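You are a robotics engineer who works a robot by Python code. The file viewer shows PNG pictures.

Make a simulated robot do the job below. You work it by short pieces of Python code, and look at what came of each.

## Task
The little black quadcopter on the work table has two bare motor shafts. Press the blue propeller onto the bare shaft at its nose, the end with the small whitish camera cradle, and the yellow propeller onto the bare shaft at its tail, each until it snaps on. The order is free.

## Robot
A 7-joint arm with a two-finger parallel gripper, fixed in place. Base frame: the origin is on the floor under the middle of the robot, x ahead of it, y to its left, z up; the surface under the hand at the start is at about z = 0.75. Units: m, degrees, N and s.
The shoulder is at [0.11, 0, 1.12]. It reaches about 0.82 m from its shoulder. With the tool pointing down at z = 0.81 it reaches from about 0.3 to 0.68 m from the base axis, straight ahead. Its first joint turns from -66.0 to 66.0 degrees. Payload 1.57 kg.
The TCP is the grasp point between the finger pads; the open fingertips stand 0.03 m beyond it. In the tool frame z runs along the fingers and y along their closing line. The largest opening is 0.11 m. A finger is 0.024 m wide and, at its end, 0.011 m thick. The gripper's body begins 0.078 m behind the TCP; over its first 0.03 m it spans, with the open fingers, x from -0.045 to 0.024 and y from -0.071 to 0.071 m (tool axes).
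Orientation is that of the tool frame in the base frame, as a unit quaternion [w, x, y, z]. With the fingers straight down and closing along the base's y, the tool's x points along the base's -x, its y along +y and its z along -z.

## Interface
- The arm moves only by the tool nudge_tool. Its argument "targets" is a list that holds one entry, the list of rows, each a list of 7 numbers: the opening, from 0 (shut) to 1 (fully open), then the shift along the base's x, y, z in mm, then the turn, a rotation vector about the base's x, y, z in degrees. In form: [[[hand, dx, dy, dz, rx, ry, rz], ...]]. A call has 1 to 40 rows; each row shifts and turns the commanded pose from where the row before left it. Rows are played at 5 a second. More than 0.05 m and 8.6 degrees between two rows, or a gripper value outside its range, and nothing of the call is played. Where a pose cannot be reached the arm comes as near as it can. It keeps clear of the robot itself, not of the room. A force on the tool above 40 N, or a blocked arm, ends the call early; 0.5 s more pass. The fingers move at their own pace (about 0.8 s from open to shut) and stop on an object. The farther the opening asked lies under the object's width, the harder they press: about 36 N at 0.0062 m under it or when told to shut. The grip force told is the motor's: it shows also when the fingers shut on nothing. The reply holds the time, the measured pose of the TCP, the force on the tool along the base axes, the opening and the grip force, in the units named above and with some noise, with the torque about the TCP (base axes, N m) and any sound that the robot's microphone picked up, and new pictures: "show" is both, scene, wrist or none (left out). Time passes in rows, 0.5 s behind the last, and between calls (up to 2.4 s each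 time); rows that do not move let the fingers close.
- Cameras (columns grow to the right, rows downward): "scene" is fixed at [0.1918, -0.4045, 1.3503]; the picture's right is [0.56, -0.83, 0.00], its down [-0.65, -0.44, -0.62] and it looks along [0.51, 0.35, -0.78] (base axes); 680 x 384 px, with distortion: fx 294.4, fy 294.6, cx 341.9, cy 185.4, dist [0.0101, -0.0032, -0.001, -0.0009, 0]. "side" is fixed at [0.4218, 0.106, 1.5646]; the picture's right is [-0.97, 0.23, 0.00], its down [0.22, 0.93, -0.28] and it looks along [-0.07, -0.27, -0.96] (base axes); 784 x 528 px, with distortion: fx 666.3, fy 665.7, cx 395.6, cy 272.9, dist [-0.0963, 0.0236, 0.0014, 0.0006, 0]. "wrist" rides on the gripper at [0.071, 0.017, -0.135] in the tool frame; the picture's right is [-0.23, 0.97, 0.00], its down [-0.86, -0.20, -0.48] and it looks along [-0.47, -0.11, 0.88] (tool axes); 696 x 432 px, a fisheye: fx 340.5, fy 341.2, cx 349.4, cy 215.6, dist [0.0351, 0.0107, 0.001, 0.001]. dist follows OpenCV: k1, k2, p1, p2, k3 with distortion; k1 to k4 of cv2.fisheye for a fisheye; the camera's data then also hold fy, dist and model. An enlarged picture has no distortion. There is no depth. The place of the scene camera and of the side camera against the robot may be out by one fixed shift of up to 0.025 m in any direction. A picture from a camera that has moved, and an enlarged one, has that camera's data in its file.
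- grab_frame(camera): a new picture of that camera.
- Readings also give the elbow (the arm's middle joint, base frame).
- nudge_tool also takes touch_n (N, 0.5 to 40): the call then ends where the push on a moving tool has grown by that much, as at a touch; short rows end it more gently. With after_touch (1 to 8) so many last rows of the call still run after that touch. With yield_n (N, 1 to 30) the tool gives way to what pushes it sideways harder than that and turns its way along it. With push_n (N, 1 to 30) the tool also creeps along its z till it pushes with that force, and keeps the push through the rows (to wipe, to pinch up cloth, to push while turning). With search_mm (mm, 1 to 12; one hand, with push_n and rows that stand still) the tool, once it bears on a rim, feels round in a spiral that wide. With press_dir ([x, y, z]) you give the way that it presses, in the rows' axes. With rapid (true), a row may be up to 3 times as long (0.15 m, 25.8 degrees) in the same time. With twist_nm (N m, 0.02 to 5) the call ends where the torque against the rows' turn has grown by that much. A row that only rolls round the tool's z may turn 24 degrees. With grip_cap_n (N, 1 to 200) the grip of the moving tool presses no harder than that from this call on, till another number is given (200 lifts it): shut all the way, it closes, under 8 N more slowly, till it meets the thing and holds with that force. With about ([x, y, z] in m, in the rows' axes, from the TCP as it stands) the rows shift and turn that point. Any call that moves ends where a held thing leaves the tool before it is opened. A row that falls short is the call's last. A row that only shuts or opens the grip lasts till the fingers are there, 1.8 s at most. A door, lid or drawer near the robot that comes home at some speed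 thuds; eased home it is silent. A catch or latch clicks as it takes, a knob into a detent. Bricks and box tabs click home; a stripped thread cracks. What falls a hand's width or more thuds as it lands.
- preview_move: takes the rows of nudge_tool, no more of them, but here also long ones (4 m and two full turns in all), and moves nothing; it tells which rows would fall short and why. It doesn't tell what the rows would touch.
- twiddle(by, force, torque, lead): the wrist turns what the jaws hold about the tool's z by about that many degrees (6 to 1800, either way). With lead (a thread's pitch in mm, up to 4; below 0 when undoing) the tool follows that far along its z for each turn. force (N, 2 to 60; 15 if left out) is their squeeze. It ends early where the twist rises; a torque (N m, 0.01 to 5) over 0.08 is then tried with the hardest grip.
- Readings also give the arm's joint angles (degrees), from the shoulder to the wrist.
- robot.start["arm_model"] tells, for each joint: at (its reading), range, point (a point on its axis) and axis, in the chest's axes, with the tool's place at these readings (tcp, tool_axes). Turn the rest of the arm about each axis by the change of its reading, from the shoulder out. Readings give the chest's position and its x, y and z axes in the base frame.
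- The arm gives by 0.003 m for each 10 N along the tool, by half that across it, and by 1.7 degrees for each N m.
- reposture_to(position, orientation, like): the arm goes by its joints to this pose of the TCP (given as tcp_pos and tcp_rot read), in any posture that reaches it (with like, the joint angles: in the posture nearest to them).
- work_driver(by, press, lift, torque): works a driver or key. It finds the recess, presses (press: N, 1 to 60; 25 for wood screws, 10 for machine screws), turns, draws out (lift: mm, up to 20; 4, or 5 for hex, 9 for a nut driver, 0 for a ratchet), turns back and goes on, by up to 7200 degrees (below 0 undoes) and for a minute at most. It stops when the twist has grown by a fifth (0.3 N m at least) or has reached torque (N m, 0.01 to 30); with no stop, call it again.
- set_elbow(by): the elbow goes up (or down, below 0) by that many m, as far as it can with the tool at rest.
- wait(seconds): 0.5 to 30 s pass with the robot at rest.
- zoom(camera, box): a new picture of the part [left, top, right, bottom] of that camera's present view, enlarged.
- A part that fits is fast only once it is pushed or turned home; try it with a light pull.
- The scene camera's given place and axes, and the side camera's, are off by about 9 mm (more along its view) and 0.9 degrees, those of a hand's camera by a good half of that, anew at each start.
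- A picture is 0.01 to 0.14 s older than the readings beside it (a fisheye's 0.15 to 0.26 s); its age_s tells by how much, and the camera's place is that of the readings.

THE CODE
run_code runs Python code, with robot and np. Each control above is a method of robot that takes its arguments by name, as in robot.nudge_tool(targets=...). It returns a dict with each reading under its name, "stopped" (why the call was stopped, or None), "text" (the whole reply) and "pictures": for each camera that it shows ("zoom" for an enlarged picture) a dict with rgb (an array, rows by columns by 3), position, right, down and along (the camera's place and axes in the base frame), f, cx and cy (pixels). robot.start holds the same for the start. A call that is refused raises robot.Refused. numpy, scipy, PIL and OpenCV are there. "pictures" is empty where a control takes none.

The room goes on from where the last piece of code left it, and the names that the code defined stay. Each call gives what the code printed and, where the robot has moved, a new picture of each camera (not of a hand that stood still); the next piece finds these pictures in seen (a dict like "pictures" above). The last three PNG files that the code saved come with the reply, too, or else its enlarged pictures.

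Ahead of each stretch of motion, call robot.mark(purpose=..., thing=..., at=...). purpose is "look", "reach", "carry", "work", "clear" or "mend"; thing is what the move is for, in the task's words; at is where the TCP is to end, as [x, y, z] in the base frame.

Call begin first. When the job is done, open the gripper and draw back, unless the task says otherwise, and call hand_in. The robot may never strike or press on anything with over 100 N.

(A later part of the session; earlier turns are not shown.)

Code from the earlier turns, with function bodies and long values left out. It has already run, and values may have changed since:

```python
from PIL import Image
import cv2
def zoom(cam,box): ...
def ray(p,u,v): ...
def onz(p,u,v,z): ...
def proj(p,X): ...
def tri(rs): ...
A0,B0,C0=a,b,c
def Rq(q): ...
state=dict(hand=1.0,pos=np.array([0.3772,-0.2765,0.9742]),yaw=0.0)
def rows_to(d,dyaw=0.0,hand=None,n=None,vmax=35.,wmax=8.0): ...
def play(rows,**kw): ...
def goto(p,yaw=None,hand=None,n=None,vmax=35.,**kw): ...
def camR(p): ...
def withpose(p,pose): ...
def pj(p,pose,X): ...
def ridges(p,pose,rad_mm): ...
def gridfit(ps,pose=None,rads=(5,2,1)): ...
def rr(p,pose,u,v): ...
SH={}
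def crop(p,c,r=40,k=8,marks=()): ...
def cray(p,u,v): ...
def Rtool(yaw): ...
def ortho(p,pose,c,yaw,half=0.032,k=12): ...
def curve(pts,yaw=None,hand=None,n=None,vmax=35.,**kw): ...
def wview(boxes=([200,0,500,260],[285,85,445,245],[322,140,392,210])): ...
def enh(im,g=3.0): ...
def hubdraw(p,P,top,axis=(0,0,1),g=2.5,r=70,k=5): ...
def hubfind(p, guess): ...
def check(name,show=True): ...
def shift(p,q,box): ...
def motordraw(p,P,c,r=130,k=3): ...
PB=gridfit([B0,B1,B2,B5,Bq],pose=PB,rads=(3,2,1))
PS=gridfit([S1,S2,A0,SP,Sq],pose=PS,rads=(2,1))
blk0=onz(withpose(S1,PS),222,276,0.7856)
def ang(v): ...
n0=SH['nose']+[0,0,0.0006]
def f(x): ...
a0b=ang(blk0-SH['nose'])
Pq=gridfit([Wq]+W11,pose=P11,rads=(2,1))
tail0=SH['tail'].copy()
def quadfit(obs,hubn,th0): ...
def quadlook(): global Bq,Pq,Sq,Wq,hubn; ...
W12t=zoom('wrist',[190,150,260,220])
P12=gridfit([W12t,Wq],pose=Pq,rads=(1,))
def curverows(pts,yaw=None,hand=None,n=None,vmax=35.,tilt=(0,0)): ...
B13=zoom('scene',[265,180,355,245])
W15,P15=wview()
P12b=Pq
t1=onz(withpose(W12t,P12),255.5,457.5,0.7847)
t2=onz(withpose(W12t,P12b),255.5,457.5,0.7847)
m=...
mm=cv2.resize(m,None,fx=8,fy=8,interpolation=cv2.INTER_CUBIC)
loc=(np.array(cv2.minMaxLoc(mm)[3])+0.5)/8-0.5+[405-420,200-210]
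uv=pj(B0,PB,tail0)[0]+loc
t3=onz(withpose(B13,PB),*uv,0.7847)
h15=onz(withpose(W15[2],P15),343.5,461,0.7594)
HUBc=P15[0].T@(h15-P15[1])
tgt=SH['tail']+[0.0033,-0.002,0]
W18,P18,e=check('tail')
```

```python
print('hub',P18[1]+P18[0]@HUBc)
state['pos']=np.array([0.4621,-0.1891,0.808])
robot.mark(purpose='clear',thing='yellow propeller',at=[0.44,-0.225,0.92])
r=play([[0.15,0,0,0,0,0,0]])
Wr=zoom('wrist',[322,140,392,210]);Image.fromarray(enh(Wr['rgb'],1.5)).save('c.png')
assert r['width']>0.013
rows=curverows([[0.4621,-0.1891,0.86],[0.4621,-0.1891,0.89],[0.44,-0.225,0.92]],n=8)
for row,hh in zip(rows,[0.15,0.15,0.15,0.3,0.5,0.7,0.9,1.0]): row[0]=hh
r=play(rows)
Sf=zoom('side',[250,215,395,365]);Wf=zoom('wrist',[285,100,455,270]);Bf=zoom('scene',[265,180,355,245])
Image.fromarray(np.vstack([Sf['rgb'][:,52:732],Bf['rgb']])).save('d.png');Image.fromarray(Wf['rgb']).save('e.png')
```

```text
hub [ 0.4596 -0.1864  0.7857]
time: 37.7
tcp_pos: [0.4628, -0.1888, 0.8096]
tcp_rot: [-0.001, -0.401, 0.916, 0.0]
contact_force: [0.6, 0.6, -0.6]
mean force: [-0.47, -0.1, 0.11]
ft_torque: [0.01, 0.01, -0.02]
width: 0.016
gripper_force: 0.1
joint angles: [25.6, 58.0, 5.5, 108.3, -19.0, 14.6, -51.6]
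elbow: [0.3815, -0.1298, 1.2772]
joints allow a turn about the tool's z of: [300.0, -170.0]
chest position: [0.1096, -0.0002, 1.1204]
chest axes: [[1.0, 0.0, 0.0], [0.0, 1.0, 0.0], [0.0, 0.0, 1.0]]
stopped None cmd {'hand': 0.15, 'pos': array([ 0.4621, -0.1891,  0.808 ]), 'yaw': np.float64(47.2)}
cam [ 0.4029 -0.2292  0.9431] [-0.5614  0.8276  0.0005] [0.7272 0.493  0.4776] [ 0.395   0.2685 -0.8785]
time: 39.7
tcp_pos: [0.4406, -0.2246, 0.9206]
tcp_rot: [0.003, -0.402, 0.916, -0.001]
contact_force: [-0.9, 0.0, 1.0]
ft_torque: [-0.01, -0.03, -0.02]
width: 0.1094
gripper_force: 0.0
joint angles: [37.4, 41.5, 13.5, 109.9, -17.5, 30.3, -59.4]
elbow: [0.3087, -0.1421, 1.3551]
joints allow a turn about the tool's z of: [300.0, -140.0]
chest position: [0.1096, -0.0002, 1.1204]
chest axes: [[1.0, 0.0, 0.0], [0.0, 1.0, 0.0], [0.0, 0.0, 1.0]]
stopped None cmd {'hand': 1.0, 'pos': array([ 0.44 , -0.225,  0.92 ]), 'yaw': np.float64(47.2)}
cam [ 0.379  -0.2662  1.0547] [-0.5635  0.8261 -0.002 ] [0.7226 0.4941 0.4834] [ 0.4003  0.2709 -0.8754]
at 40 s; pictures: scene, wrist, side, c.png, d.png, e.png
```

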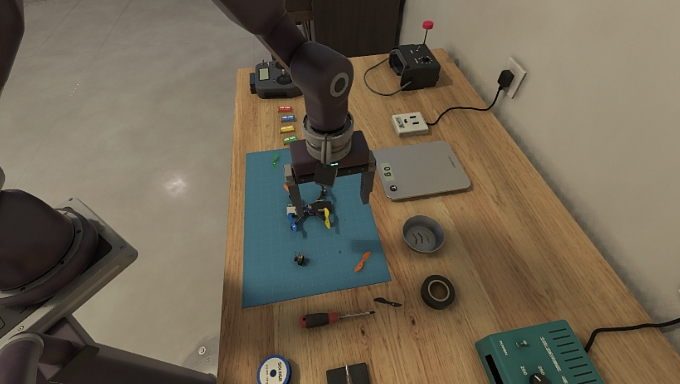

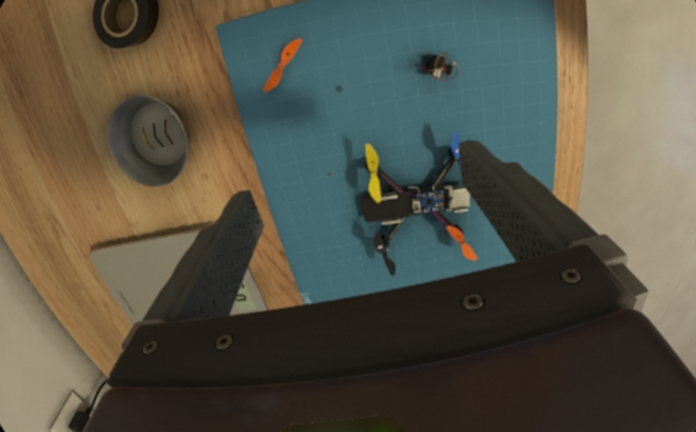

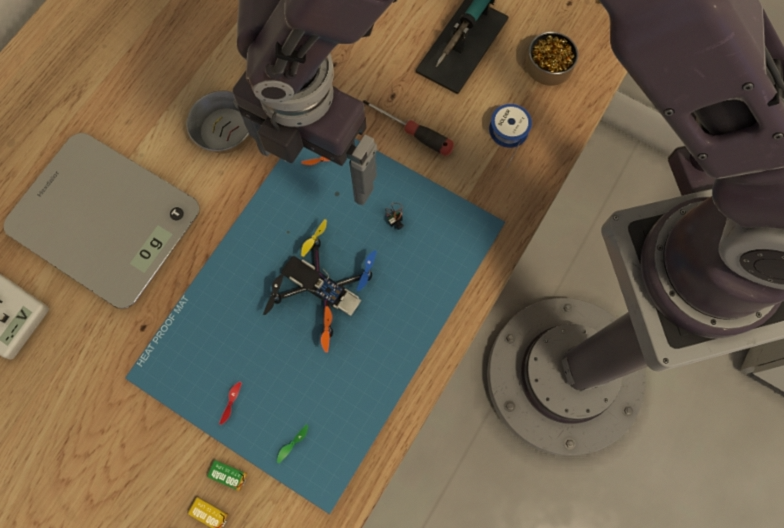

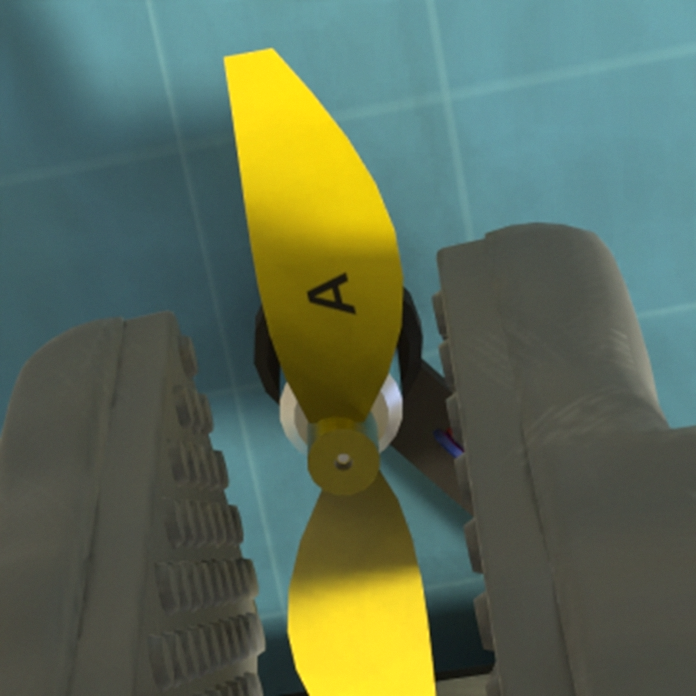

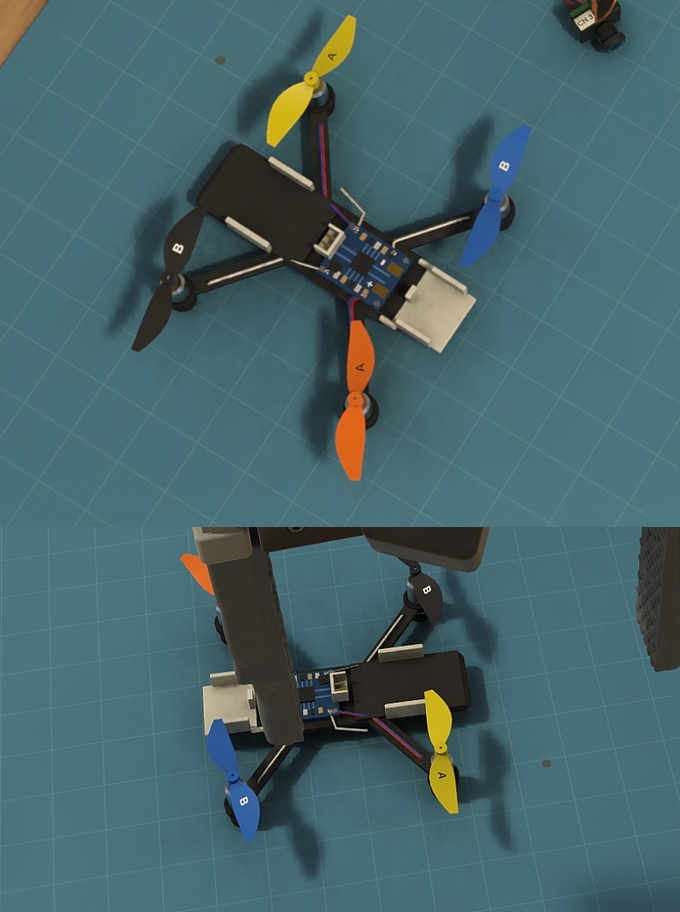

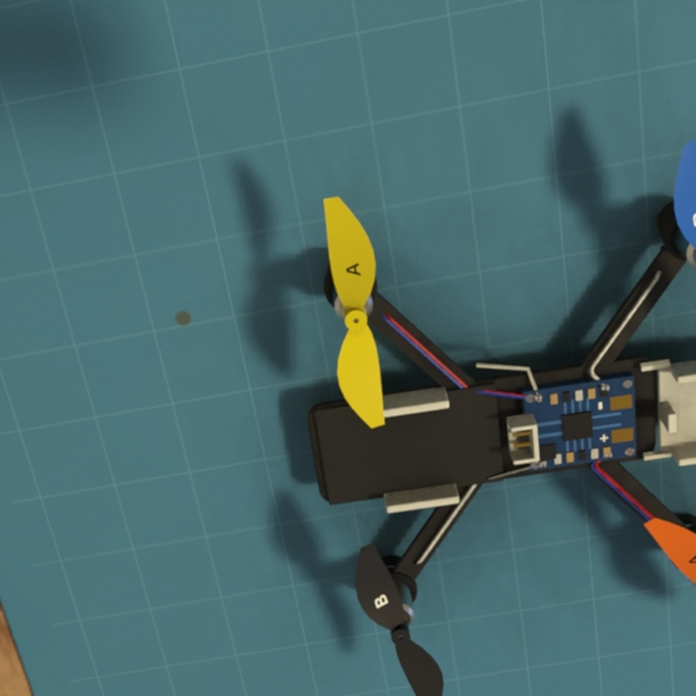

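```python
H={}
for n,a_,b_ in (('yellow',(311+52,79),(441,748-527)),('blue',(496+52,195),(233,776-527)),('black',(168.5+52,279),(415,569-527))):
    H[n]=tri([rr(Sf,PS,*a_),rr(Bf,PB,*b_)])[0];print(n,H[n])
print('turn',ang(H['black']-H['blue'])-a0b,'shift',(H['black']+H['blue'])/2-(blk0+n0)/2)
```

```text
yellow [ 0.4598 -0.1864  0.7848]
blue [ 0.4053 -0.1303  0.7846]
black [ 0.5215 -0.1262  0.7842]
turn -1.8098874812761236 shift [ 0.0006 -0.0037 -0.0011]
at 40 s; pictures: none, as the robot has not moved
```

Request:
hand_in()

```text
Handed in.
```

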